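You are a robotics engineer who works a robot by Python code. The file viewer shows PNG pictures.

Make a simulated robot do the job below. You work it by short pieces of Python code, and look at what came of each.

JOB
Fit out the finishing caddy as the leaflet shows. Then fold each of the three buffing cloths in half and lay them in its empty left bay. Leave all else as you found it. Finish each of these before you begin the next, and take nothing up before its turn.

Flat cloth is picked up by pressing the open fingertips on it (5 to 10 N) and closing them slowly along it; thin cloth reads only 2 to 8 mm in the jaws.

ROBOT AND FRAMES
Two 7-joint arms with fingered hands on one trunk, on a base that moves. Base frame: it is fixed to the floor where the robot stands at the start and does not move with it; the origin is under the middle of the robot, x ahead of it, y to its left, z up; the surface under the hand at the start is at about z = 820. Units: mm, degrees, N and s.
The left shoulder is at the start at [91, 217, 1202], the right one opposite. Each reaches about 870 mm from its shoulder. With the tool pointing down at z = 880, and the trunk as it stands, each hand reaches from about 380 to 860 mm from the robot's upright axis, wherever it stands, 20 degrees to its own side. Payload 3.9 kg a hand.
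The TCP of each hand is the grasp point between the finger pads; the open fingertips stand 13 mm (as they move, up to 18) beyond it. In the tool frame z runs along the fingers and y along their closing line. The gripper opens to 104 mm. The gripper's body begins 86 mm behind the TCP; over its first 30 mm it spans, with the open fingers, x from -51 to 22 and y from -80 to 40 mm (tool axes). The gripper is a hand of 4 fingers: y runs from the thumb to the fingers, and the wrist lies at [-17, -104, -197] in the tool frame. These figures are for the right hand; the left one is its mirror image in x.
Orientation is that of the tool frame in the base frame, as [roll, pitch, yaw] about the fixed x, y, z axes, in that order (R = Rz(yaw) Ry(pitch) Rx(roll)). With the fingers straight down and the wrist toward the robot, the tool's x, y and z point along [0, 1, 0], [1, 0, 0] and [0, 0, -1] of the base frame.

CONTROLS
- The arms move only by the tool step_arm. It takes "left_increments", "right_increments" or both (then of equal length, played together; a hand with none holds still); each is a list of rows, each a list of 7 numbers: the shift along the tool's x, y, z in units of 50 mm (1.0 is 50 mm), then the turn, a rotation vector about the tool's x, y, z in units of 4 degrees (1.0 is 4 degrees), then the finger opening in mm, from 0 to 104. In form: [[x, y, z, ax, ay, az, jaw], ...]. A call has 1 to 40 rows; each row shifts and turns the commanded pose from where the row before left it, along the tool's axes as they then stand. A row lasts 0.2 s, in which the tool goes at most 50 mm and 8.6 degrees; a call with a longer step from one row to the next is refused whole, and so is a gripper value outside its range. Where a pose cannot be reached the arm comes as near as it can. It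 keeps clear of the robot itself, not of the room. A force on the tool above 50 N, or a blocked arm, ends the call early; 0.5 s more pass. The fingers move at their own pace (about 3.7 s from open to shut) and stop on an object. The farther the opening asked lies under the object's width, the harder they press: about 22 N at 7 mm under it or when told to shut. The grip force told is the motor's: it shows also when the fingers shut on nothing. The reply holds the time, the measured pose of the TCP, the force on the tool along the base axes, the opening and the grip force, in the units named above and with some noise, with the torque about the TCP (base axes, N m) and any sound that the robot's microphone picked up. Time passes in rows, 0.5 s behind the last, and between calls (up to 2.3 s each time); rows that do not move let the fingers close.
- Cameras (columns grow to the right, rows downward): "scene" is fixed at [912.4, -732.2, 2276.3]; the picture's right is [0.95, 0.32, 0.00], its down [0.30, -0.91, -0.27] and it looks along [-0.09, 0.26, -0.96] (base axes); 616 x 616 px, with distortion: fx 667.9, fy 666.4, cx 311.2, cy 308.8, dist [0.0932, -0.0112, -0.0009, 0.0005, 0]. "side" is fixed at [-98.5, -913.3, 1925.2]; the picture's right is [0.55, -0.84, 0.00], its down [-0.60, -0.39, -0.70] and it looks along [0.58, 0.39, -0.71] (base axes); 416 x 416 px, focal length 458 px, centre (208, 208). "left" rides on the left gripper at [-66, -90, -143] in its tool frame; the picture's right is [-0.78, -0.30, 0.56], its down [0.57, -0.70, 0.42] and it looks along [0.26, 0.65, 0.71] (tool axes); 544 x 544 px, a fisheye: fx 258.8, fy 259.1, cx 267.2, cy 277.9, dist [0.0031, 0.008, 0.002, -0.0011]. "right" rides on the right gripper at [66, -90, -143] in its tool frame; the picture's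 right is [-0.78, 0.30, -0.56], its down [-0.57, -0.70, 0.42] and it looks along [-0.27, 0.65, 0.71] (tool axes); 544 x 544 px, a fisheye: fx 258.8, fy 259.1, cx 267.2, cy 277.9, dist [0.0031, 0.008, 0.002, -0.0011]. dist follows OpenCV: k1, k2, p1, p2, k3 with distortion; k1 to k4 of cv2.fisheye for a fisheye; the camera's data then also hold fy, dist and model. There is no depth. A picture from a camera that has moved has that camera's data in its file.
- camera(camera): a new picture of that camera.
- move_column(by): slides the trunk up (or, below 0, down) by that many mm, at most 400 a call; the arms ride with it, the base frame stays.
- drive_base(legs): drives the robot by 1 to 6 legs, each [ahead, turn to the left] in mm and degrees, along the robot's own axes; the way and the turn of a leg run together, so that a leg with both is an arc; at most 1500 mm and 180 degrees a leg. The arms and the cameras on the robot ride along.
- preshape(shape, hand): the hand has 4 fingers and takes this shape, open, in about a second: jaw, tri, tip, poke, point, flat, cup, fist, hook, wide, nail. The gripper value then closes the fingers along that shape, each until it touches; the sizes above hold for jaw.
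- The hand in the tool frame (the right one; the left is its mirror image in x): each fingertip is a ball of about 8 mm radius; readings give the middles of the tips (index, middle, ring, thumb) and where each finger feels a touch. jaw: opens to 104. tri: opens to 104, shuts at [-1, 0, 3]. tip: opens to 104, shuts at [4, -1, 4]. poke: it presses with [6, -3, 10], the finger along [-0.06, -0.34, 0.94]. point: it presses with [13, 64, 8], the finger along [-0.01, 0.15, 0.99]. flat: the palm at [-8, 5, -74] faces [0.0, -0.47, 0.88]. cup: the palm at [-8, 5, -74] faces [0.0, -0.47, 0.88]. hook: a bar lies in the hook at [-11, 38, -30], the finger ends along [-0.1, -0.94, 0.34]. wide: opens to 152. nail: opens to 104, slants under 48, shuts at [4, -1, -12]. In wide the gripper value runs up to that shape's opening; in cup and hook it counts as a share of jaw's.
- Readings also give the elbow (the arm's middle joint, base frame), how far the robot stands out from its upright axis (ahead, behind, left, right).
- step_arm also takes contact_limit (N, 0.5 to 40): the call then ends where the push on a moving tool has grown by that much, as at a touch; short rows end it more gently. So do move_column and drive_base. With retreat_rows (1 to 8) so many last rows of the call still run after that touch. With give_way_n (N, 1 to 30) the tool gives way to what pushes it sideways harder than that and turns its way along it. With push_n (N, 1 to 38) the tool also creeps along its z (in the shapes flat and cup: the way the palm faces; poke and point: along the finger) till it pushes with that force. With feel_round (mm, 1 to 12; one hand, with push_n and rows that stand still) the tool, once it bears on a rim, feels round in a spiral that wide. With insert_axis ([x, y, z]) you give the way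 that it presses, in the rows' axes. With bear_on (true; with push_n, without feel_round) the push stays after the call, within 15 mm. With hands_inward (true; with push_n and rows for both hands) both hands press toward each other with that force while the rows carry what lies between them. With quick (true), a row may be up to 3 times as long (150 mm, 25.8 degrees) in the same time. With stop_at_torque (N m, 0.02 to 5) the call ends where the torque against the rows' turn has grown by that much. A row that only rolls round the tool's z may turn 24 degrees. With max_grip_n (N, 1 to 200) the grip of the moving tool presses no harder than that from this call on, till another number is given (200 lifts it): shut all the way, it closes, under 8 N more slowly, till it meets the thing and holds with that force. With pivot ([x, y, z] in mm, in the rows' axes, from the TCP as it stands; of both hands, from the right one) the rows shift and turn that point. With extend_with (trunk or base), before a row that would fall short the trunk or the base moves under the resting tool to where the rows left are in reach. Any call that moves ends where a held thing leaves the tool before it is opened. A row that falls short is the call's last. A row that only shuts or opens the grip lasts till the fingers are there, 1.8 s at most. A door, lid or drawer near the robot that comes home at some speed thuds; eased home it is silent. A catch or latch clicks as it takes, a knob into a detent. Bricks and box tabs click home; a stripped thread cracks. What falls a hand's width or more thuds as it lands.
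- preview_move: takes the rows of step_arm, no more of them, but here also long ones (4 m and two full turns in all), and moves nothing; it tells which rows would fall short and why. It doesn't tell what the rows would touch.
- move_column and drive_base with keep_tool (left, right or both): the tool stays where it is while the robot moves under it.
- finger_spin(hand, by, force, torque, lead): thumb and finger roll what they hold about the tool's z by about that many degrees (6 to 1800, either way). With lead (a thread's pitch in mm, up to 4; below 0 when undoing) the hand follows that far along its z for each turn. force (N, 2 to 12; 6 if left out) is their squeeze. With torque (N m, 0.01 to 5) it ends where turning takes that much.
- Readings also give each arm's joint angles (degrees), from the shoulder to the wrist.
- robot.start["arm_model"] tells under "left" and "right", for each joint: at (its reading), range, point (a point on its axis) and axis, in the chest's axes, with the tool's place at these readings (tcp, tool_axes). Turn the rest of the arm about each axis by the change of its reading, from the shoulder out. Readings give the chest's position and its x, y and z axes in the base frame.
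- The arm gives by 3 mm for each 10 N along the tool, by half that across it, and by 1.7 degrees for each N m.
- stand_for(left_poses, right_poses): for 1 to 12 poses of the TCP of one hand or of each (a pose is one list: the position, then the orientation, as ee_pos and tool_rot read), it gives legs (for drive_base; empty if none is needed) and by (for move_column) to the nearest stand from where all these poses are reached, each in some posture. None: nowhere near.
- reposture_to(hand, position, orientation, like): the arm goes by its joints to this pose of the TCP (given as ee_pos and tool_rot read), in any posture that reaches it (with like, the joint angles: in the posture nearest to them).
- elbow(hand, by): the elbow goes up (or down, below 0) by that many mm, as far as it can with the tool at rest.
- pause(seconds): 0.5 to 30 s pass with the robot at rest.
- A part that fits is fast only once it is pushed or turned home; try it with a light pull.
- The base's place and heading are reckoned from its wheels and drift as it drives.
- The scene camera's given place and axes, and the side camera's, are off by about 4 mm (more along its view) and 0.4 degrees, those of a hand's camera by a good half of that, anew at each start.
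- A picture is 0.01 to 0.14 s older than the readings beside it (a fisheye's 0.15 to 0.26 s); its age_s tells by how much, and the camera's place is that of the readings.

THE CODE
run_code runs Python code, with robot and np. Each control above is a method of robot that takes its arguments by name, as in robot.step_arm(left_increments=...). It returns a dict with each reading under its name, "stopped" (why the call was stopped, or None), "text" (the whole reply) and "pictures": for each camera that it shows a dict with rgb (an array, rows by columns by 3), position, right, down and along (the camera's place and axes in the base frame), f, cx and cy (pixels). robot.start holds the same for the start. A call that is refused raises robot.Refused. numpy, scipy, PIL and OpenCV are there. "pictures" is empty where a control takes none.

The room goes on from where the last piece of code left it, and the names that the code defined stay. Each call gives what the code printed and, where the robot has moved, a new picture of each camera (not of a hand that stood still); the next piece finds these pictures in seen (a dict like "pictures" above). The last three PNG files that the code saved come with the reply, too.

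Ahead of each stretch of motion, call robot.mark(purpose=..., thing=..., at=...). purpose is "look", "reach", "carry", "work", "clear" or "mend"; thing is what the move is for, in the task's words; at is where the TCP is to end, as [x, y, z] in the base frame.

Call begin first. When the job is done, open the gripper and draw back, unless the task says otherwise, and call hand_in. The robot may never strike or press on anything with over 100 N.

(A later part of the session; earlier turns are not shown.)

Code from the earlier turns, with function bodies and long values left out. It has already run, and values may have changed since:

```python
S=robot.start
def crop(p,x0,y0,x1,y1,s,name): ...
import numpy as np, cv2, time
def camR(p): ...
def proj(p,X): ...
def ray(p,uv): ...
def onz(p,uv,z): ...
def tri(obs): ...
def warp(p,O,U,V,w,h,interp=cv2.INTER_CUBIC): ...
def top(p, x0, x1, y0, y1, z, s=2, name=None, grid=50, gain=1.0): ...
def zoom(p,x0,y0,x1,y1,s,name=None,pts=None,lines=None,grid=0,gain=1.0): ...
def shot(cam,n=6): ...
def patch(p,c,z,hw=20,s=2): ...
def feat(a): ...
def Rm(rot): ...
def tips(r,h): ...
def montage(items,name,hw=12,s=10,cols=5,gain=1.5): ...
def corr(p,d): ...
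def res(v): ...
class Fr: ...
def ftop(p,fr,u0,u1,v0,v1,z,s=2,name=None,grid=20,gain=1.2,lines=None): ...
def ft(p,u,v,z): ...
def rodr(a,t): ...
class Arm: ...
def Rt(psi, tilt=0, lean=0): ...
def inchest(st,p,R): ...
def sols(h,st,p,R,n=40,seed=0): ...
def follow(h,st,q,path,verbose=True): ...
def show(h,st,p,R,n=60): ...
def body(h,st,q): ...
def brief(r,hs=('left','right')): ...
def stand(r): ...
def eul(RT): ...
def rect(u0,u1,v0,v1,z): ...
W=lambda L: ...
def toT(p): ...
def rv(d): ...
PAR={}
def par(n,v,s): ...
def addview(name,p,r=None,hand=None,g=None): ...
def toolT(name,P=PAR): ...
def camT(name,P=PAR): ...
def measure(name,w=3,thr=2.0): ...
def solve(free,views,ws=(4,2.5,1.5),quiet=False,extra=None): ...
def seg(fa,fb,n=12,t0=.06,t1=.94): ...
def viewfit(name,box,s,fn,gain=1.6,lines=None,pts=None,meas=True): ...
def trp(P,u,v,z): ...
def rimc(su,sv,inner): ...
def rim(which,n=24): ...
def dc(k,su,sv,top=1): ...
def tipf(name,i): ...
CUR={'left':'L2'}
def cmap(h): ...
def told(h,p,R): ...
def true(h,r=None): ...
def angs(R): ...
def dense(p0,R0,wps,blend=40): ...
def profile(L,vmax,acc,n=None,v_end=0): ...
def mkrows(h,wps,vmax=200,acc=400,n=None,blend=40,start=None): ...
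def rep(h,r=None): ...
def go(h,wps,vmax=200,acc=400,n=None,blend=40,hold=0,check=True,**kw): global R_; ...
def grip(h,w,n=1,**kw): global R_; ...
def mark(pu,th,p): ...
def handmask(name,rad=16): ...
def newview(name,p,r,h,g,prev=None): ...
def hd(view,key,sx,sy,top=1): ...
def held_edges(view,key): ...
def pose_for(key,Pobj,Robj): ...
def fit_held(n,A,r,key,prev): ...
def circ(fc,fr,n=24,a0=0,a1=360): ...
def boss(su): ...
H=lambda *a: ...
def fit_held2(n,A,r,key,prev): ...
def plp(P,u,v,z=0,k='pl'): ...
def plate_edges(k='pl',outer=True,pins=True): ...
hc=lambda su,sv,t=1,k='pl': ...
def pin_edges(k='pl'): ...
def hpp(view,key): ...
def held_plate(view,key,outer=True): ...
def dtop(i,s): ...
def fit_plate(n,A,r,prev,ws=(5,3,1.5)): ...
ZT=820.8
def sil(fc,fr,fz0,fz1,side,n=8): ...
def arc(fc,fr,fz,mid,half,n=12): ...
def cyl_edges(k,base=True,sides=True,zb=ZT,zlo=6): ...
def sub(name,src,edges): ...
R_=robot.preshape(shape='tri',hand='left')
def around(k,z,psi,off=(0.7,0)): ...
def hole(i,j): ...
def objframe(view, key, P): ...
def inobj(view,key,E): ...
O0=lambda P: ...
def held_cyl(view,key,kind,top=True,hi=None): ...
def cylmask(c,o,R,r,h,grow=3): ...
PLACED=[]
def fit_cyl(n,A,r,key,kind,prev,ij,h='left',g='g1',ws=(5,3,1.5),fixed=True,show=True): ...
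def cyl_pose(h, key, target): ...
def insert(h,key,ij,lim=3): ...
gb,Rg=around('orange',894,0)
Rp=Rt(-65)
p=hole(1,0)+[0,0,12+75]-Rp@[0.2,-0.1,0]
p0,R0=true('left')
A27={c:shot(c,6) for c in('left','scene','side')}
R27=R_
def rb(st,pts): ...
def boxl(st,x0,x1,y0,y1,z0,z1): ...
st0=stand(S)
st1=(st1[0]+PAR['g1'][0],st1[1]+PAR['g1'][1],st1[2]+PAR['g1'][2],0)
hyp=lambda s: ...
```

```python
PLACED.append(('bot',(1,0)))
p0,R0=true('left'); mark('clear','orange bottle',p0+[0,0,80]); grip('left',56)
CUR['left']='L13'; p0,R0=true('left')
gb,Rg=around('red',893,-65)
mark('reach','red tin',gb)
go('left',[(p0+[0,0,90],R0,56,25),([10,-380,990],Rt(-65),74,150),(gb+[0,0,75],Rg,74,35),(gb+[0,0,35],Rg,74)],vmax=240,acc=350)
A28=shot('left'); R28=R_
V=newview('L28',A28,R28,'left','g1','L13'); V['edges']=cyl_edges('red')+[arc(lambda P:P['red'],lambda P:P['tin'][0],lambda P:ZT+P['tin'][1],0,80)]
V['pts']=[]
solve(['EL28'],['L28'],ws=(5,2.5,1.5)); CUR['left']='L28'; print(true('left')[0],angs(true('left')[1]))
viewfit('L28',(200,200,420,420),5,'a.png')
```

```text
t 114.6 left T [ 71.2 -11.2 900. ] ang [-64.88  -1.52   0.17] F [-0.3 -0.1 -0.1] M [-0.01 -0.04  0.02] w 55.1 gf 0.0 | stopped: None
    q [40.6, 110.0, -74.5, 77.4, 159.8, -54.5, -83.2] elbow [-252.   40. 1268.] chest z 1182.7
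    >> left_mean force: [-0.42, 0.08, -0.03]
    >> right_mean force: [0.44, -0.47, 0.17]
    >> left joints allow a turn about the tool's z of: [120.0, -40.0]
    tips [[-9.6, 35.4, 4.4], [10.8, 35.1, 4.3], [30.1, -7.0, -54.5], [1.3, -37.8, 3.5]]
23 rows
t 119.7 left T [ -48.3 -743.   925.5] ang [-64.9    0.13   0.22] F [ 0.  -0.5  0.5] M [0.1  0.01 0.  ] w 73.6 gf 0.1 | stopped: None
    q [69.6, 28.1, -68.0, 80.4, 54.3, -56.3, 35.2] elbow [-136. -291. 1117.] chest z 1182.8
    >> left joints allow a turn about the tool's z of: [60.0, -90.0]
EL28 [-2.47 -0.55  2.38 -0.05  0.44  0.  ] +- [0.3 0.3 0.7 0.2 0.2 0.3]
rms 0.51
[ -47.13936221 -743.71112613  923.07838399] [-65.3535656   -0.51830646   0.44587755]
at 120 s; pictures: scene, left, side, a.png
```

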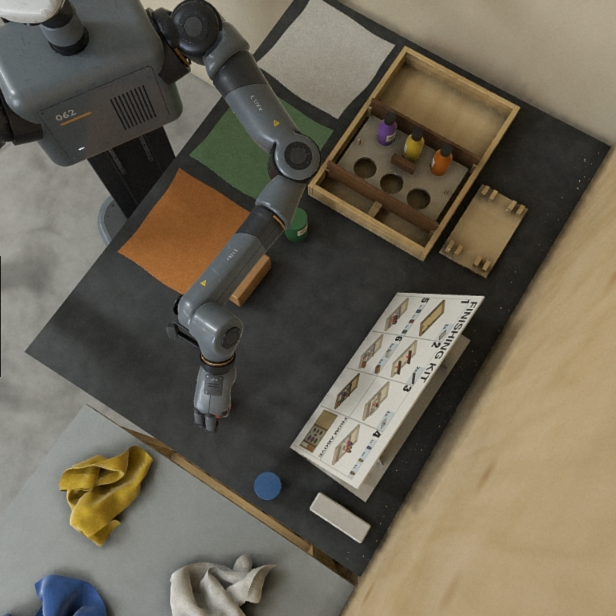

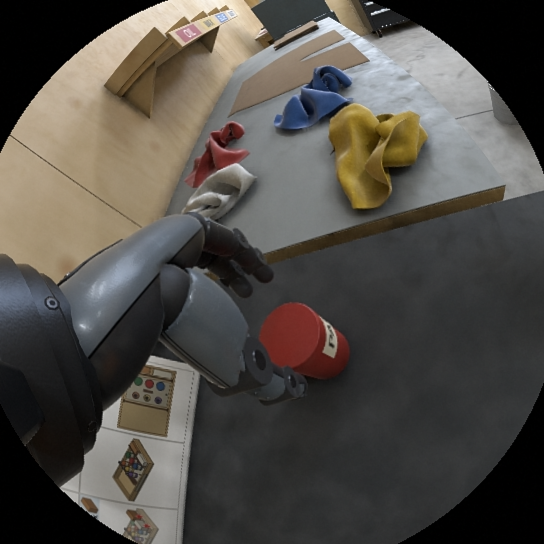

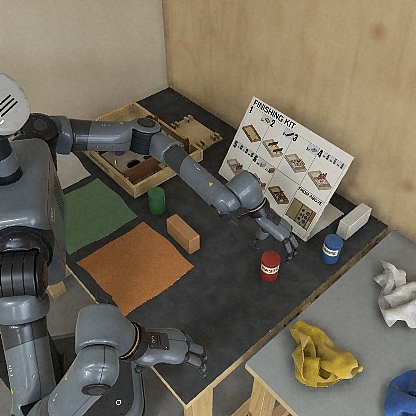

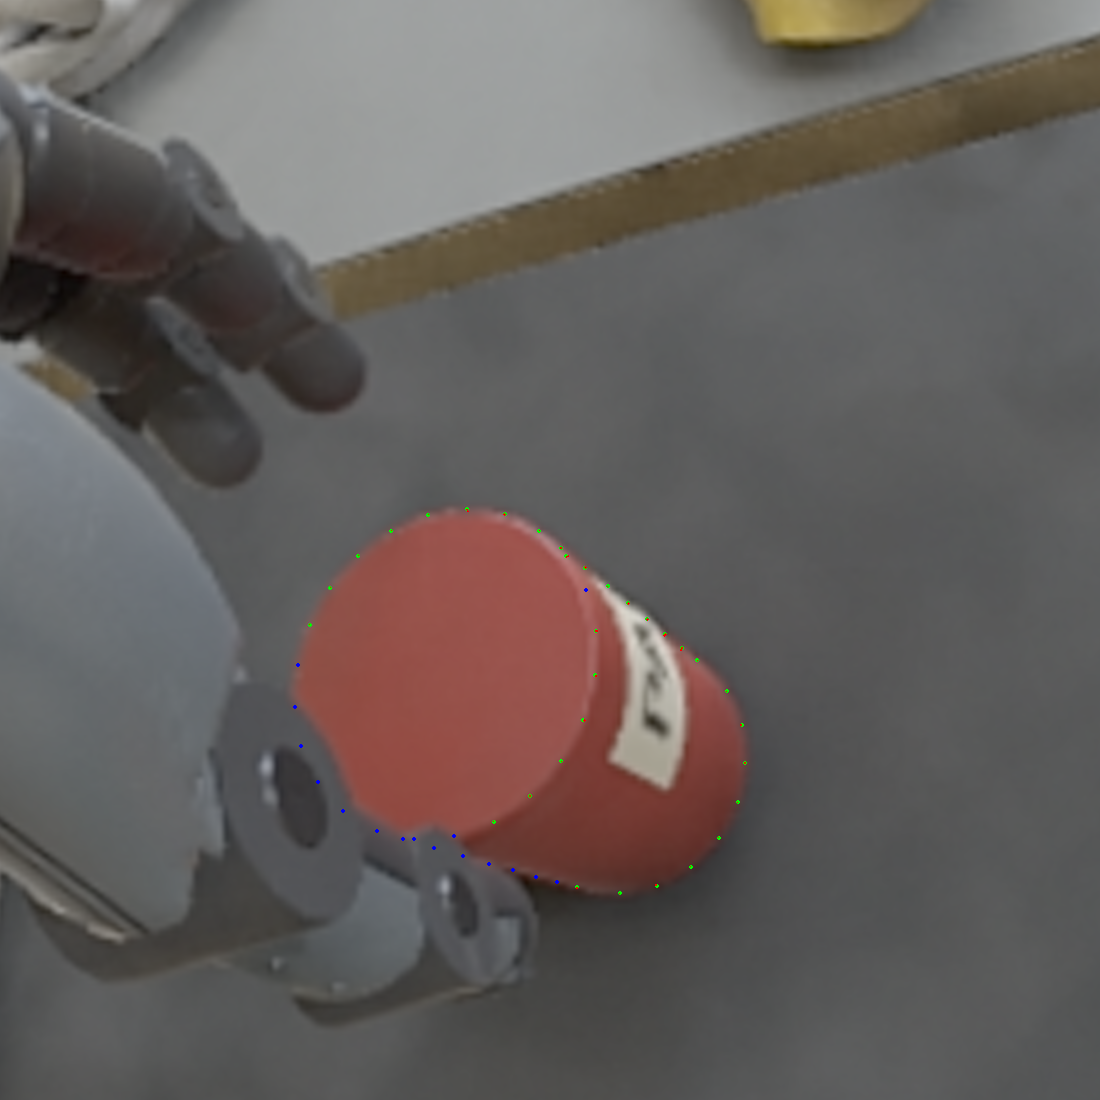

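```python
gb,Rg=around('red',894,-65)
go('left',[(gb+[0,0,20],Rg,74),(gb,Rg,74)],vmax=90,acc=300)
grip('left',36,max_grip_n=17)
assert 'left_touch' in R_ and 38<R_['left_width']<52
CUR['left']='L20'
par('ht',[0.6,-0.2,74.5,0,0],[.9,.9,2,2.5,2.5])
Rp=Rt(-85); p=hole(0,1)+[0,0,12+74.5]-Rp@[0.6,-0.2,0]
mark('carry','red tin',p-[0,0,38])
p0,R0=true('left')
go('left',[(p0+[0,0,105],R0,36,60),([0,-400,1000],Rt(-75),36,150),(p+[0,0,58],Rp,36,28),(p,Rp,36)],vmax=235,acc=300)
A29={c:shot(c,6) for c in('left','scene','side')}; R29=R_
fit_cyl('29',A29,R29,'ht','tin','L20',(0,1))
```

```text
4 rows
t 120.7 left T [ -50.2 -742.1  894.2] ang [-64.86   0.08  -0.05] F [-0.3 -0.4  0.1] M [ 0.07 -0.03  0.02] w 73.6 gf 0.0 | stopped: None
    q [67.0, 27.1, -69.6, 79.9, 50.2, -54.1, 37.1] elbow [-140. -290. 1102.] chest z 1182.8
    >> left joints allow a turn about the tool's z of: [60.0, -90.0]
t 122.2 left T [ -50.3 -742.1  893.3] ang [-64.86   0.08  -0.05] F [-0.2 -0.4  0.2] M [ 0.07 -0.02  0.01] w 44.0 gf 17.0 | stopped: None
    q [67.0, 27.1, -69.6, 79.8, 50.2, -54.0, 37.1] elbow [-140. -290. 1102.] chest z 1182.7
    >> left_mean force: [-0.32, -0.44, 0.26]
    >> left_touch: [[-7.1, 24.1, 1.7], [10.1, 23.9, 2.3], -, [-0.5, -27.4, 2.0]]
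    >> right_mean force: [0.27, -0.49, -0.09]
    >> left joints allow a turn about the tool's z of: [60.0, -90.0]
    tips [[-9.3, 29.1, 3.5], [11.1, 28.6, 3.3], [29.8, -7.3, -58.9], [0.1, -33.0, 2.7]]
22 rows
t 127.0 left T [   1.3 -102.7  939.3] ang [-85.27   0.14   0.07] F [ 0.1 -0.4 -1.1] M [ 0.09  0.   -0.01] w 43.3 gf 16.9 | stopped: None
    q [37.3, 121.2, -64.8, 102.1, 157.4, -54.3, -87.4] elbow [-290.   41. 1313.] chest z 1183.2
    >> left_touch: [[-8.1, 23.9, 2.7], [9.9, 23.9, 3.4], -, [-0.7, -27.1, 1.2]]
    >> left joints allow a turn about the tool's z of: [140.0, -60.0]
EM29 [-2.17 -0.31  3.85 -0.24 -0.25  0.52] +- [0.2 0.2 0.1 0.1 0.1 0.1]
rms 0.48
ht [ 1.3  -0.51 74.08 -0.19 -0.44] +- [0.2 0.4 0.5 0.3 0.2]
rms 0.52
bottom - hole [ 2.7 -0.7 14.6] axis [0.3 0.2]
at 127 s; pictures: scene, left, side, a.png, b.png
```

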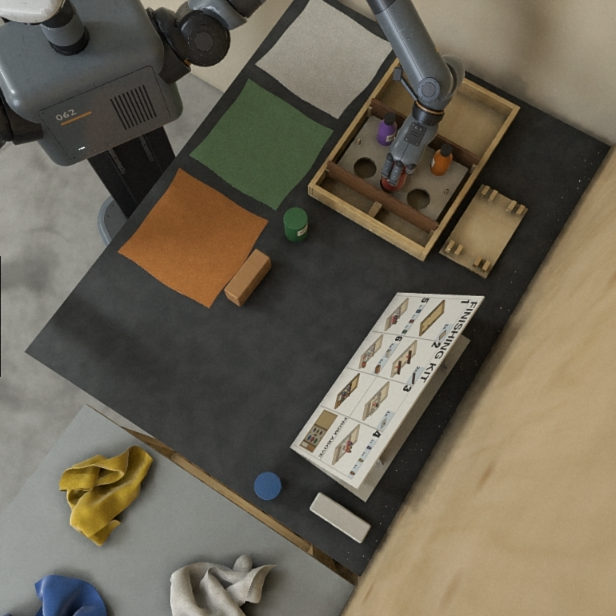

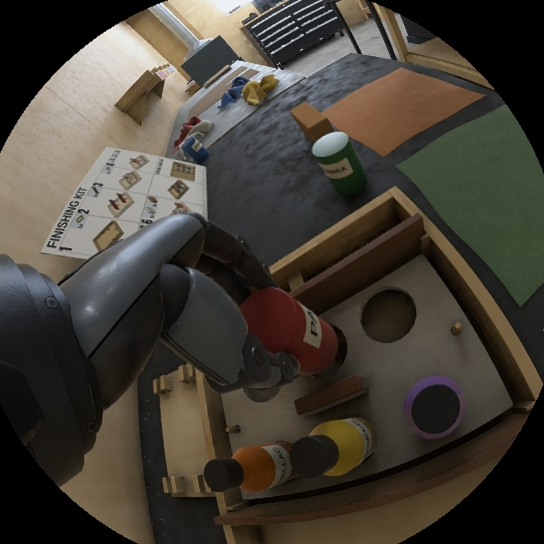

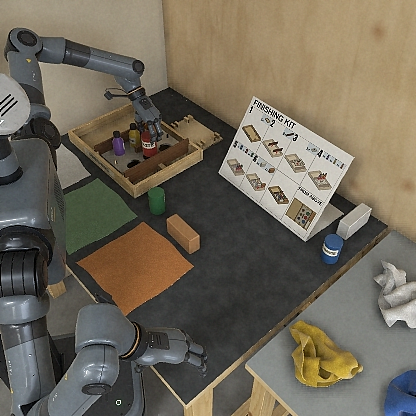

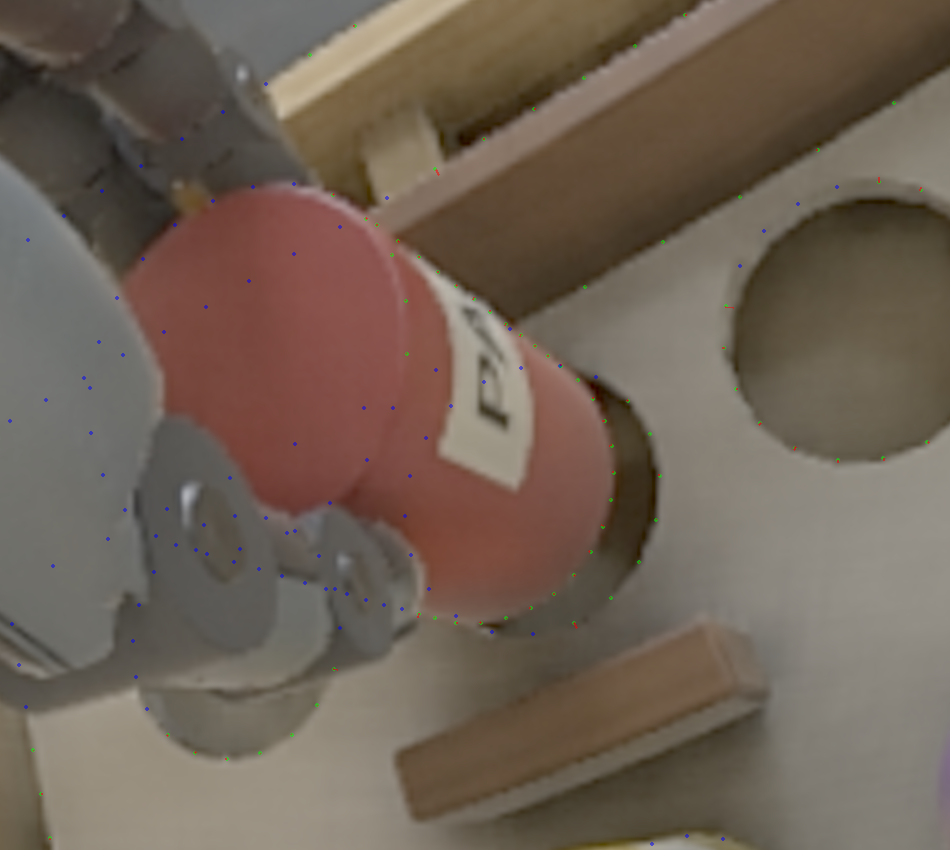

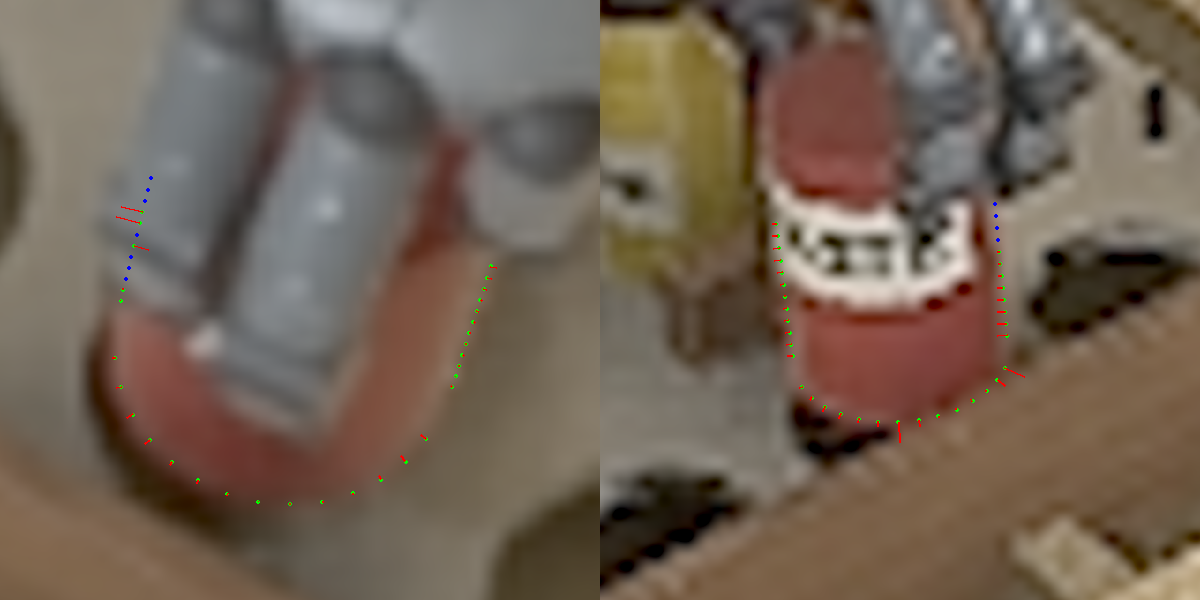

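```python
b=insert('left','ht',(0,1))
zoom(shot('left',3),195,240,415,480,5,'a.png',gain=2)
```

```text
10 rows
t 129.6 left T [  -1.  -101.2  903.4] ang [-85.24   0.13   0.14] F [-0.2 -0.6 -1.6] M [ 0.07 -0.01  0.01] w 42.9 gf 16.9 | stopped: stopped in row 10 (left hand): the force on the tool changed by as much as was asked; the commanded pose now lies on the row's line, as far along as the tool got
    q [35.7, 117.6, -67.2, 101.1, 157.3, -50.7, -90.5] elbow [-276.   41. 1298.] chest z 1183.2
    >> left_touch: [[-8.6, 24.3, 2.9], [9.8, 23.6, 2.6], -, [0.0, -27.5, 0.8]]
    >> left joints allow a turn about the tool's z of: [140.0, -70.0]
    >> stopped in row 10 (left hand): the force on the tool changed by as much as was asked; the commanded pose now lies on the row's line, as far along as the tool got
bottom [  -0.1 -100.7  829.3] off [ -0.2   0.8 -23.8]
at 130 s; pictures: scene, left, side, a.png
```

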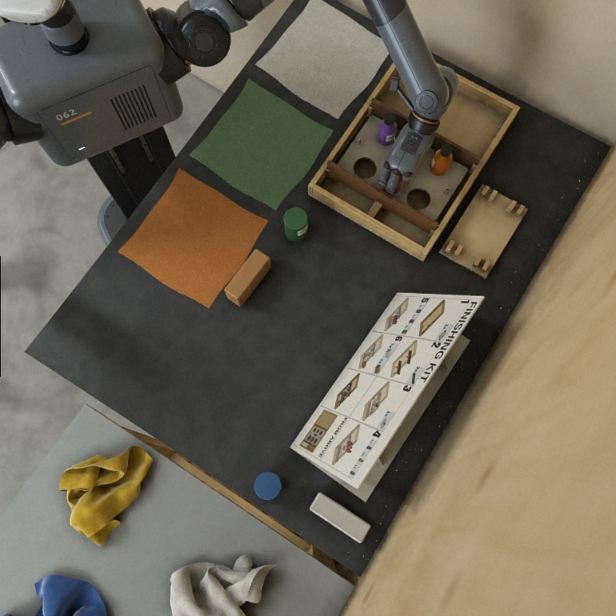

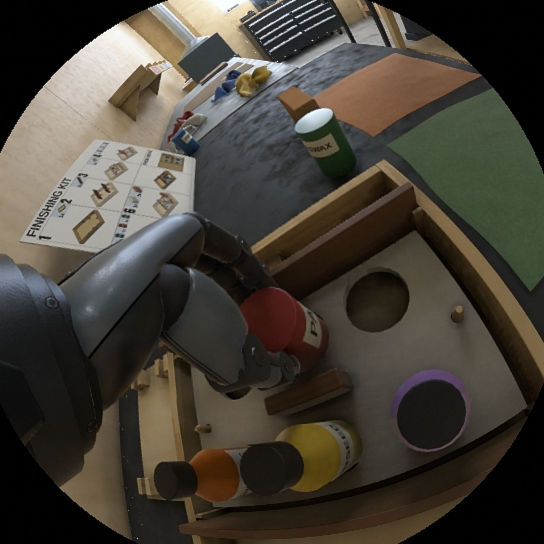

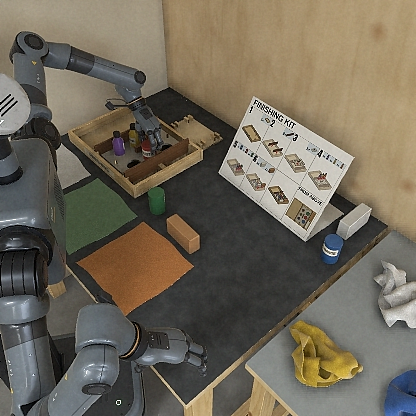

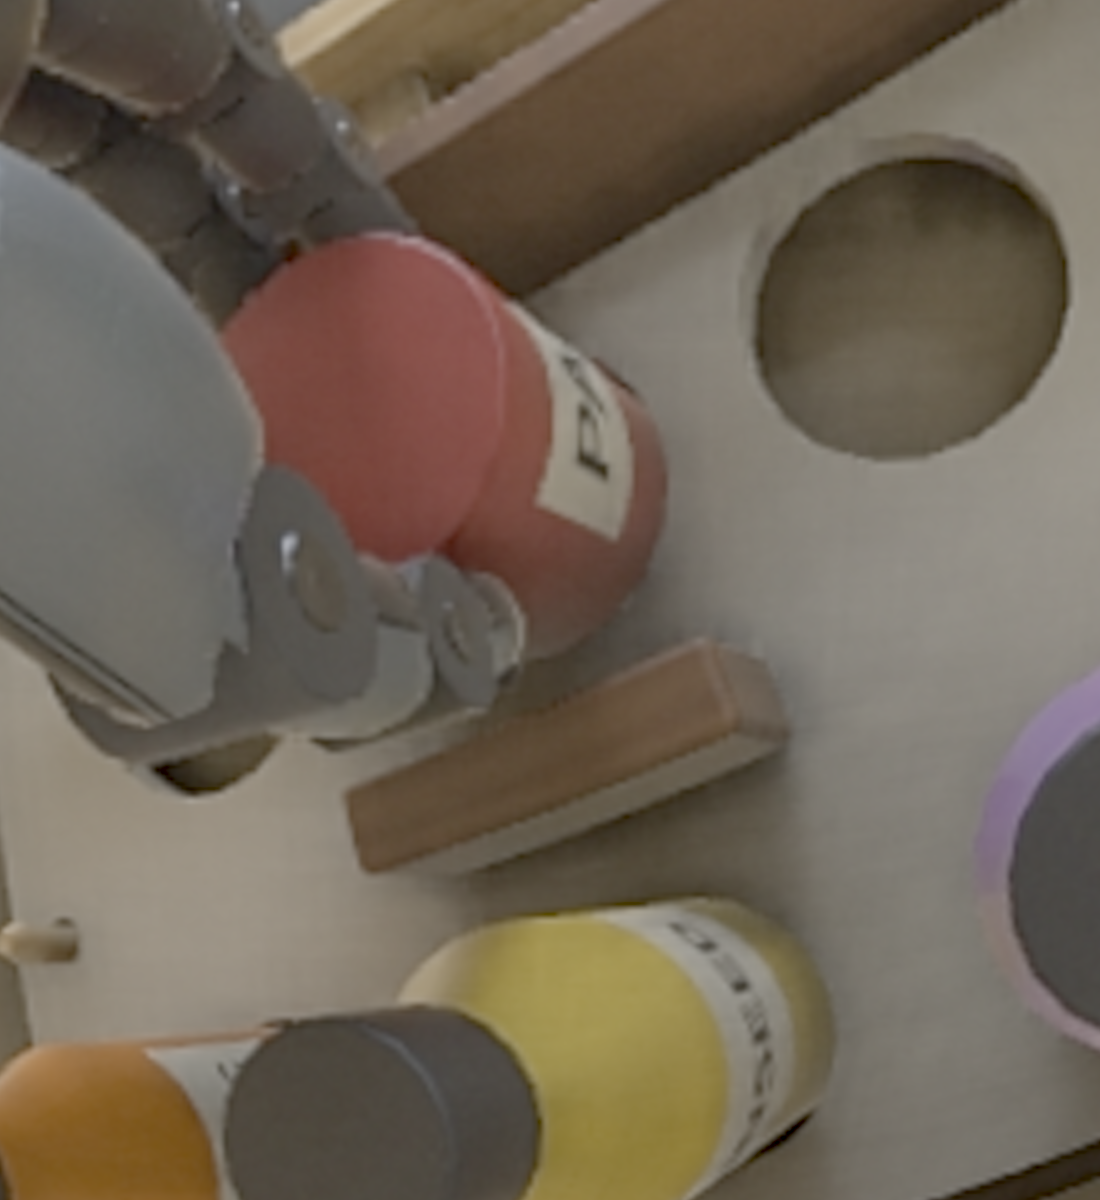

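```python
PLACED.append(('tin',(0,1)))
p0,R0=true('left'); mark('clear','red tin',p0+[0,0,60]); grip('left',62)
CUR['left']='L20'; p0,R0=true('left')
gb,Rg=around('green',894,-85)
mark('reach','green tin',gb)
go('left',[(p0+[0,0,62],R0,62,22),(gb+[0,0,70],Rg,74,30),(gb+[0,0,35],Rg,74)],vmax=220,acc=350)
A30=shot('left'); R30=R_
V=newview('L30',A30,R30,'left','g1','L20'); V['edges']=cyl_edges('green')+[arc(lambda P:P['green'],lambda P:P['tin'][0],lambda P:ZT+P['tin'][1],0,80)]+rim('Ro Ri Fo Fi')
solve(['EL30'],['L30'],ws=(5,2.5,1.5)); CUR['left']='L30'; print(true('left')[0],angs(true('left')[1]))
viewfit('L30',(160,200,520,544),3.2,'a.png')
```

```text
t 131.1 left T [  -0.9 -101.1  903.3] ang [-85.24   0.13   0.04] F [ 0.1 -0.5  0.2] M [ 0.08  0.01 -0.02] w 61.4 gf 0.0 | stopped: None
    q [35.7, 117.5, -67.2, 101.0, 157.3, -50.7, -90.5] elbow [-276.   41. 1298.] chest z 1183.2
    >> left_mean force: [-0.23, -0.54, -0.1]
    >> right_mean force: [0.2, -0.44, 0.03]
    >> left joints allow a turn about the tool's z of: [140.0, -70.0]
    tips [[-9.8, 38.0, 4.3], [10.7, 38.2, 4.6], [29.8, -7.2, -54.3], [-0.1, -39.9, 2.9]]
12 rows
t 134.1 left T [-129.2 -312.3  929. ] ang [-84.97   0.13  -0.04] F [ 0.1 -0.4  0.1] M [ 0.06  0.01 -0.02] w 72.9 gf 0.1 | stopped: None
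    q [6.2, 128.4, -23.3, 143.3, 135.7, -18.1, -42.0] elbow [-282.    6. 1356.] chest z 1183.0
    >> left joints allow a turn about the tool's z of: [190.0, -10.0]
EL30 [-1.78  0.64  0.71 -0.21  0.28  0.95] +- [0.2 0.3 0.4 0.2 0.2 0.1]
rms 0.65
[-128.19067181 -311.18705337  928.30536216] [-84.50304506  -0.39596178   0.01476767]
at 134 s; pictures: scene, left, side, a.png
```

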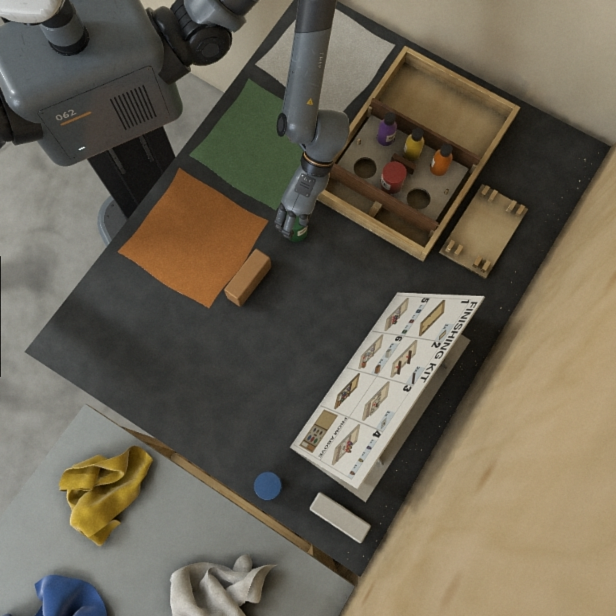

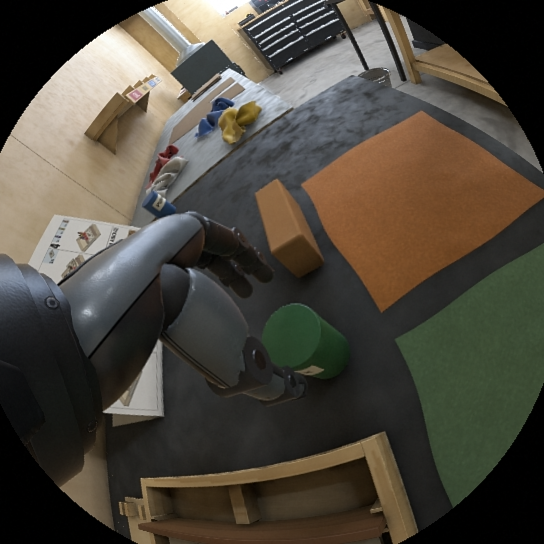

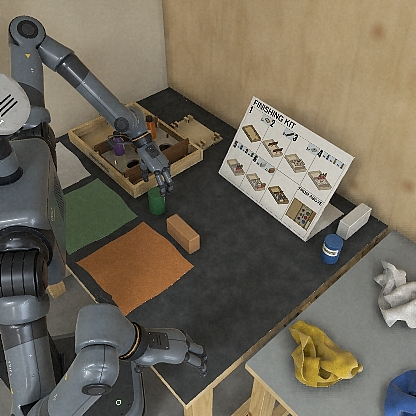

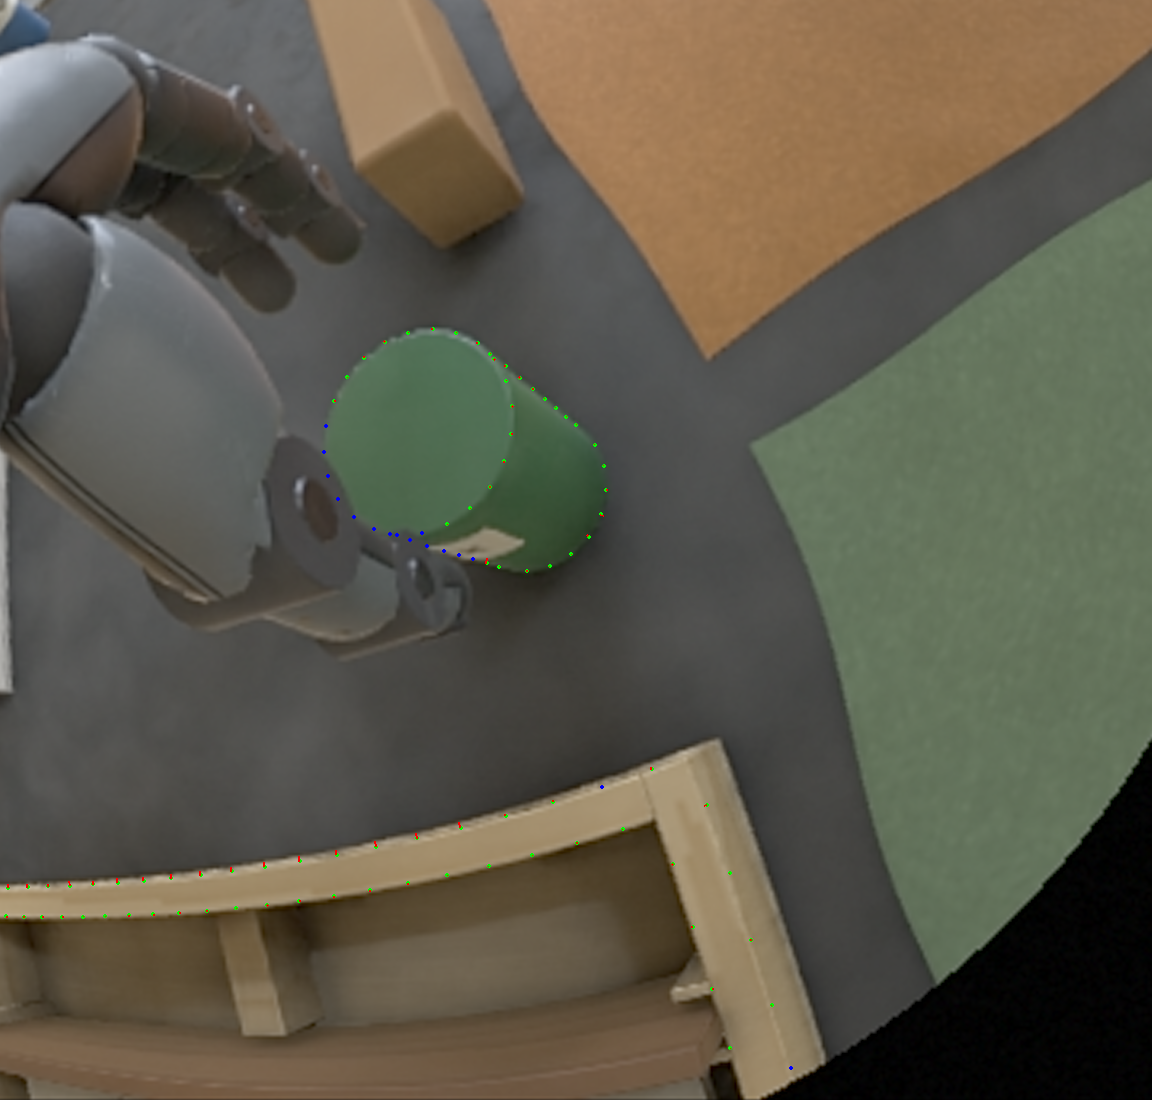

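```python
gb,Rg=around('green',894,-85)
go('left',[(gb+[0,0,20],Rg,74),(gb,Rg,74)],vmax=90,acc=300)
grip('left',36,max_grip_n=17)
assert 'left_touch' in R_ and 38<R_['left_width']<52
CUR['left']='L29'
par('ht',[0.6,-0.2,74.5,0,0],[.9,.9,2,2.5,2.5])
Rp=Rt(-85); p=hole(1,1)+[0,0,12+74.5]-Rp@[0.6,-0.2,0]
mark('carry','green tin',p-[0,0,38])
p0,R0=true('left')
go('left',[(p0+[0,0,25],R0,36,12),(p0+[60,0,100],R0,36,40),([50,-190,1000],Rp,36,50),(p+[0,0,58],Rp,36,25),(p,Rp,36)],vmax=220,acc=300)
A31={c:shot(c,6) for c in('left','scene','side')}; R31=R_
fit_cyl('31',A31,R31,'ht','tin','L29',(1,1))
```

```text
4 rows
t 135.4 left T [-129.8 -311.   893.2] ang [-85.    -0.09   0.21] F [0.  0.2 0.3] M [ 0.01 -0.01 -0.01] w 72.9 gf 0.0 | stopped: None
    q [-9.9, 125.3, -14.5, 142.3, 121.9, -12.8, -34.3] elbow [-261.    3. 1338.] chest z 1183.0
    >> left joints allow a turn about the tool's z of: [190.0, -20.0]
t 136.9 left T [-129.5 -310.9  893.2] ang [-85.    -0.09   0.21] F [ 0.3 -0.1  0.3] M [ 0.01  0.02 -0.03] w 44.0 gf 16.6 | stopped: None
    q [-9.9, 125.3, -14.6, 142.3, 121.8, -12.7, -34.3] elbow [-261.    3. 1338.] chest z 1183.0
    >> left_mean force: [0.15, -0.11, 0.28]
    >> left_touch: [[-7.3, 23.8, 3.2], [10.3, 24.0, 2.1], -, [-0.4, -28.0, 2.5]]
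    >> right_mean force: [0.16, -0.37, -0.18]
    >> left joints allow a turn about the tool's z of: [190.0, -20.0]
    tips [[-8.9, 28.7, 5.0], [11.4, 29.1, 3.0], [29.6, -7.7, -60.2], [-0.4, -32.9, 3.4]]
15 rows
t 140.5 left T [  71.8 -100.8  939.3] ang [-84.84   0.23  -0.06] F [ 0.  -0.1 -1.5] M [ 0.01  0.   -0.01] w 42.9 gf 17.5 | stopped: None
    q [17.6, 107.2, -37.4, 84.5, 148.1, -62.4, -81.6] elbow [-248.   38. 1260.] chest z 1182.9
    >> left_touch: [[-6.9, 24.2, 2.2], [9.3, 23.6, 3.5], -, [-0.2, -27.4, 3.0]]
    >> left joints allow a turn about the tool's z of: [120.0, -70.0]
EM31 [-2.8   0.03  0.86 -0.44 -0.21  0.62] +- [0.4 0.2 0.2 0.1 0.1 0.1]
rms 0.47
ht [ 1.32 -0.87 73.68 -1.34 -1.27] +- [0.2 0.3 0.5 0.2 0.2]
rms 0.63
bottom - hole [-1.1  0.1  9.6] axis [1.  1.7]
at 140 s; pictures: scene, left, side, a.png, b.png
```

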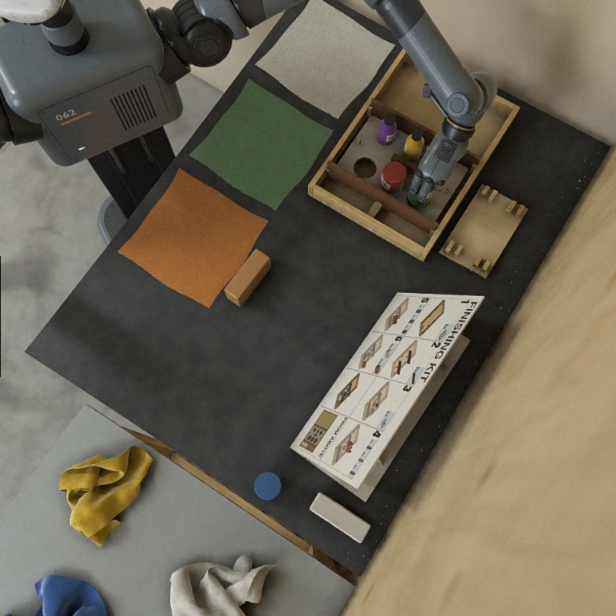

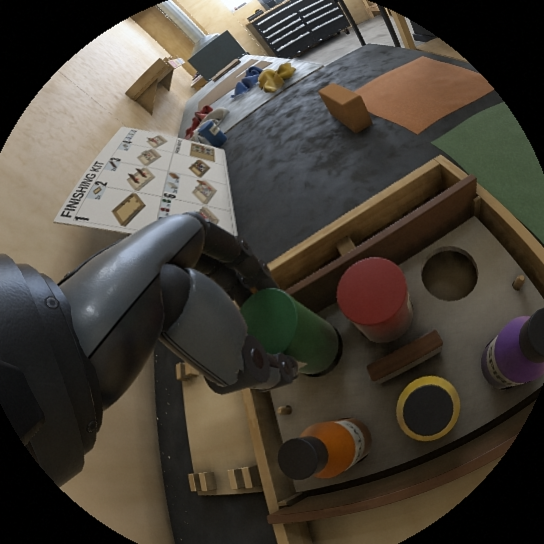

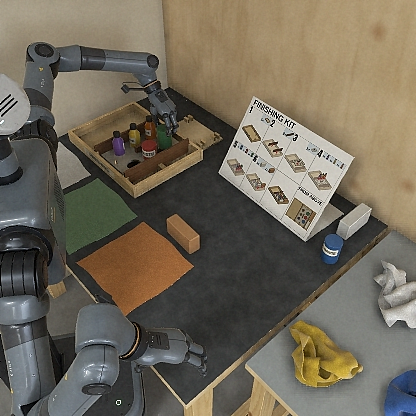

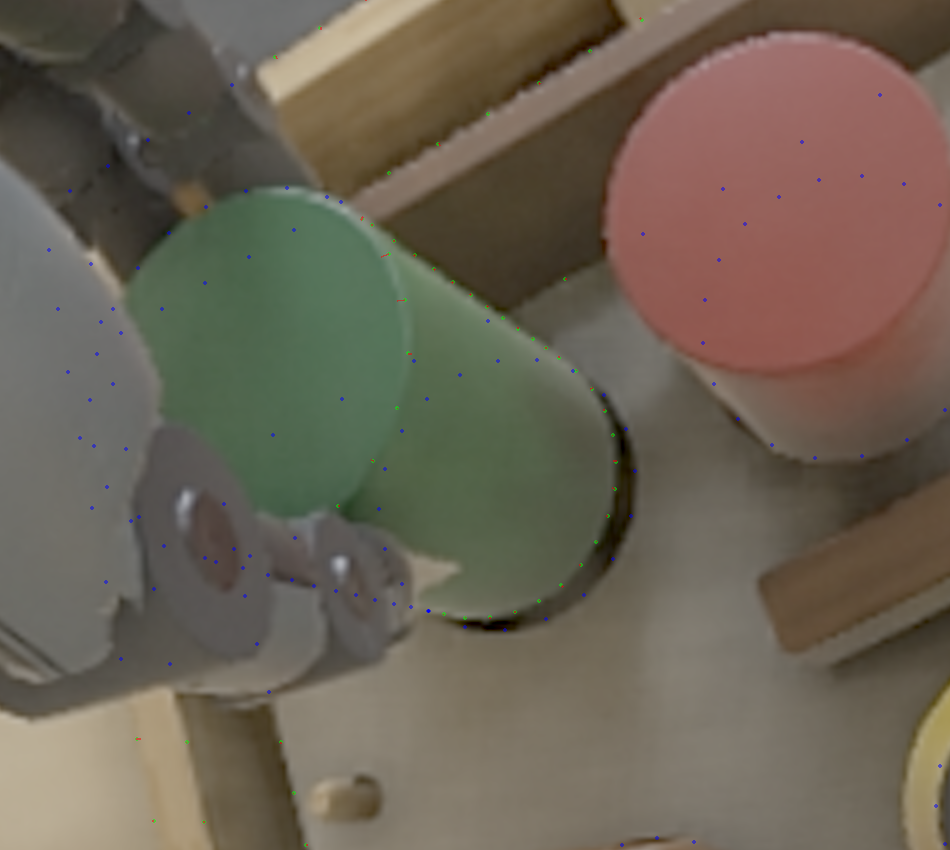

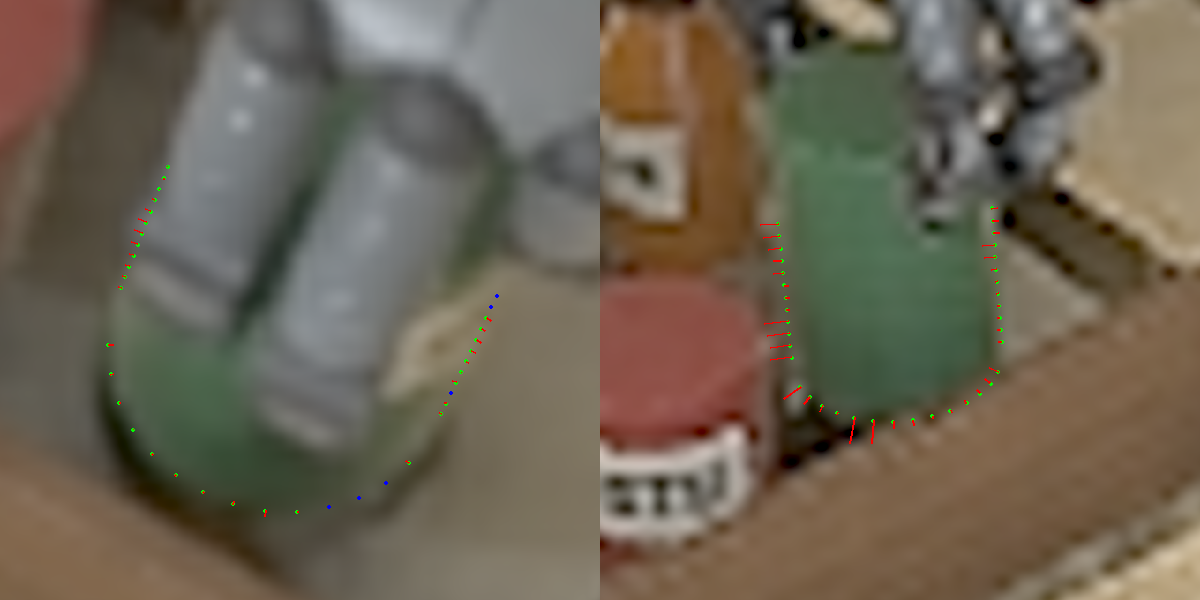

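```python
PAR['ht'][3:]*=0.7
b=insert('left','ht',(1,1))
zoom(shot('left',3),195,240,415,480,5,'a.png',gain=2)
```

```text
10 rows
t 143.2 left T [  70.  -104.   901.1] ang [-84.73   0.96   0.75] F [-0.3 -0.1 -0.9] M [ 0.07 -0.05  0.01] w 42.9 gf 17.2 | stopped: stopped in row 10 (left hand): the force on the tool changed by as much as was asked; the commanded pose now lies on the row's line, as far along as the tool got
    q [16.4, 104.0, -38.2, 85.3, 144.8, -58.4, -81.9] elbow [-242.   39. 1244.] chest z 1182.8
    >> left_touch: [[-8.2, 24.4, 3.3], [9.5, 24.0, 3.1], -, [-0.3, -27.3, 1.8]]
    >> left joints allow a turn about the tool's z of: [120.0, -60.0]
    >> stopped in row 10 (left hand): the force on the tool changed by as much as was asked; the commanded pose now lies on the row's line, as far along as the tool got
bottom [  71.3 -103.2  827.4] off [ -0.9  -1.5 -25.6]
at 143 s; pictures: scene, left, side, a.png
```

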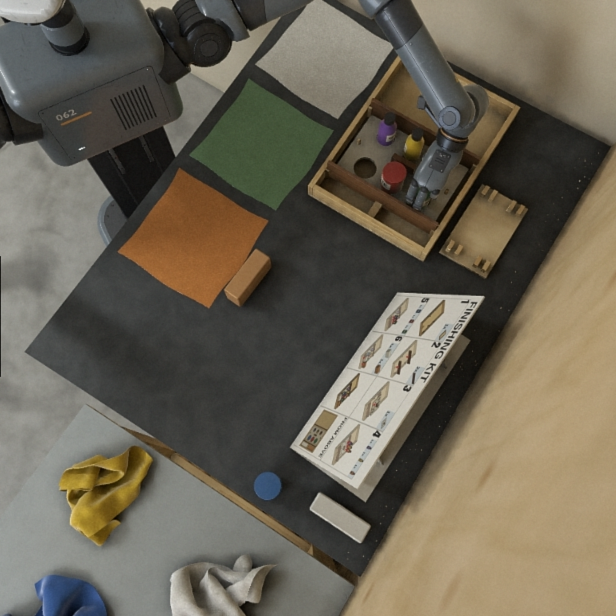

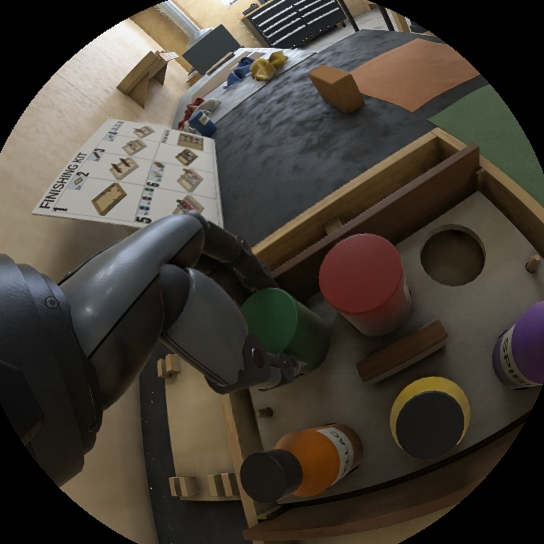

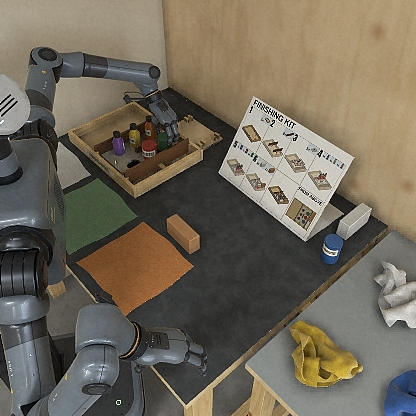

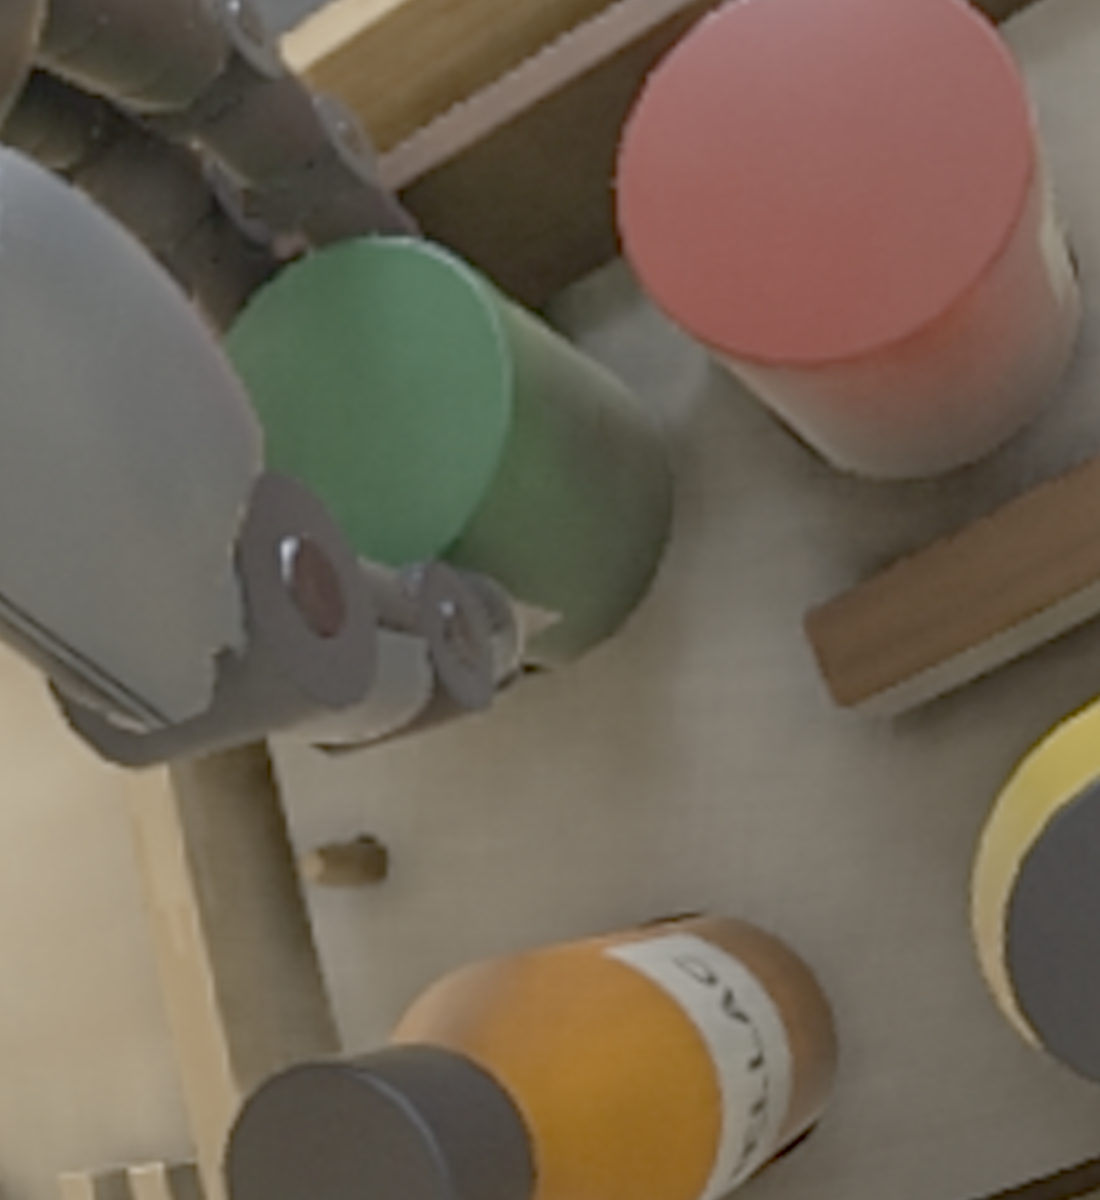

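```python
PLACED.append(('tin',(1,1)))
par('white',[291,-791,0],[6,6,3]); par('brown',[-150,-471,90],[6,6,3]); par('blk',[60,20,60],[3,2,5])
def bxc(k,a,b,t): return lambda P: rv([0,0,P[k][2]])@np.array([a*P['blk'][0],b*P['blk'][1],0.])+[P[k][0],P[k][1],819.6+t*P['blk'][2]]
def box_edges(corner,campos,n=8,inner=False):
    # silhouette edges of a box as seen from campos; corner(a,b,t) gives a function of the parameters
    C={(a,b,t):corner(a,b,t)(PAR) for a in(1,-1) for b in(1,-1) for t in(0,1)}; mid=np.mean(list(C.values()),0)
    def vis(ax,val):
        fc=np.mean([v_ for k_,v_ in C.items() if k_[ax]==val],0); return (fc-mid)@(campos-fc)>0
    E=[]
    for k1 in C:
        for ax in range(3):
            if k1[ax]==1:
                k2=list(k1); k2[ax]=0 if ax==2 else -1; f=[vis(o,k1[o]) for o in range(3) if o!=ax]
                if sum(f)==1 or (inner and sum(f)==2): E.append(seg(corner(*k1),corner(*k2),n,.12,.88))
    return E
def blk_edges(k,src,**kw): return box_edges(lambda a,b,t:bxc(k,a,b,t),camT(src)['position'],**kw)
vs=[sub('b1','sc0',blk_edges('white','sc0')+blk_edges('brown','sc0')),sub('b2','sd0',blk_edges('white','sd0')+blk_edges('brown','sd0')),sub('b3','L1',blk_edges('white','L1')+blk_edges('brown','L1')),sub('b4','L24',blk_edges('brown','L24')),sub('b5','L30',blk_edges('brown','L30'))]
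solve(['white','brown','blk'],vs,ws=(4,2.5,1.5))
viewfit('b3',(220,195,320,275),9,'a.png'); viewfit('b4',(255,390,385,544),6,'b.png'); viewfit('b2',(320,190,385,250),12,'c.png')
```

```text
white [ 289.91 -795.32    1.3 ] +- [0.2 0.2 0.3]
brown [-151.11 -473.01   87.48] +- [0.1 0.1 0.1]
blk [58.98 19.33 62.01] +- [0.1 0.1 0.2]
rms 0.48
at 143 s; pictures: a.png, b.png, c.png
```

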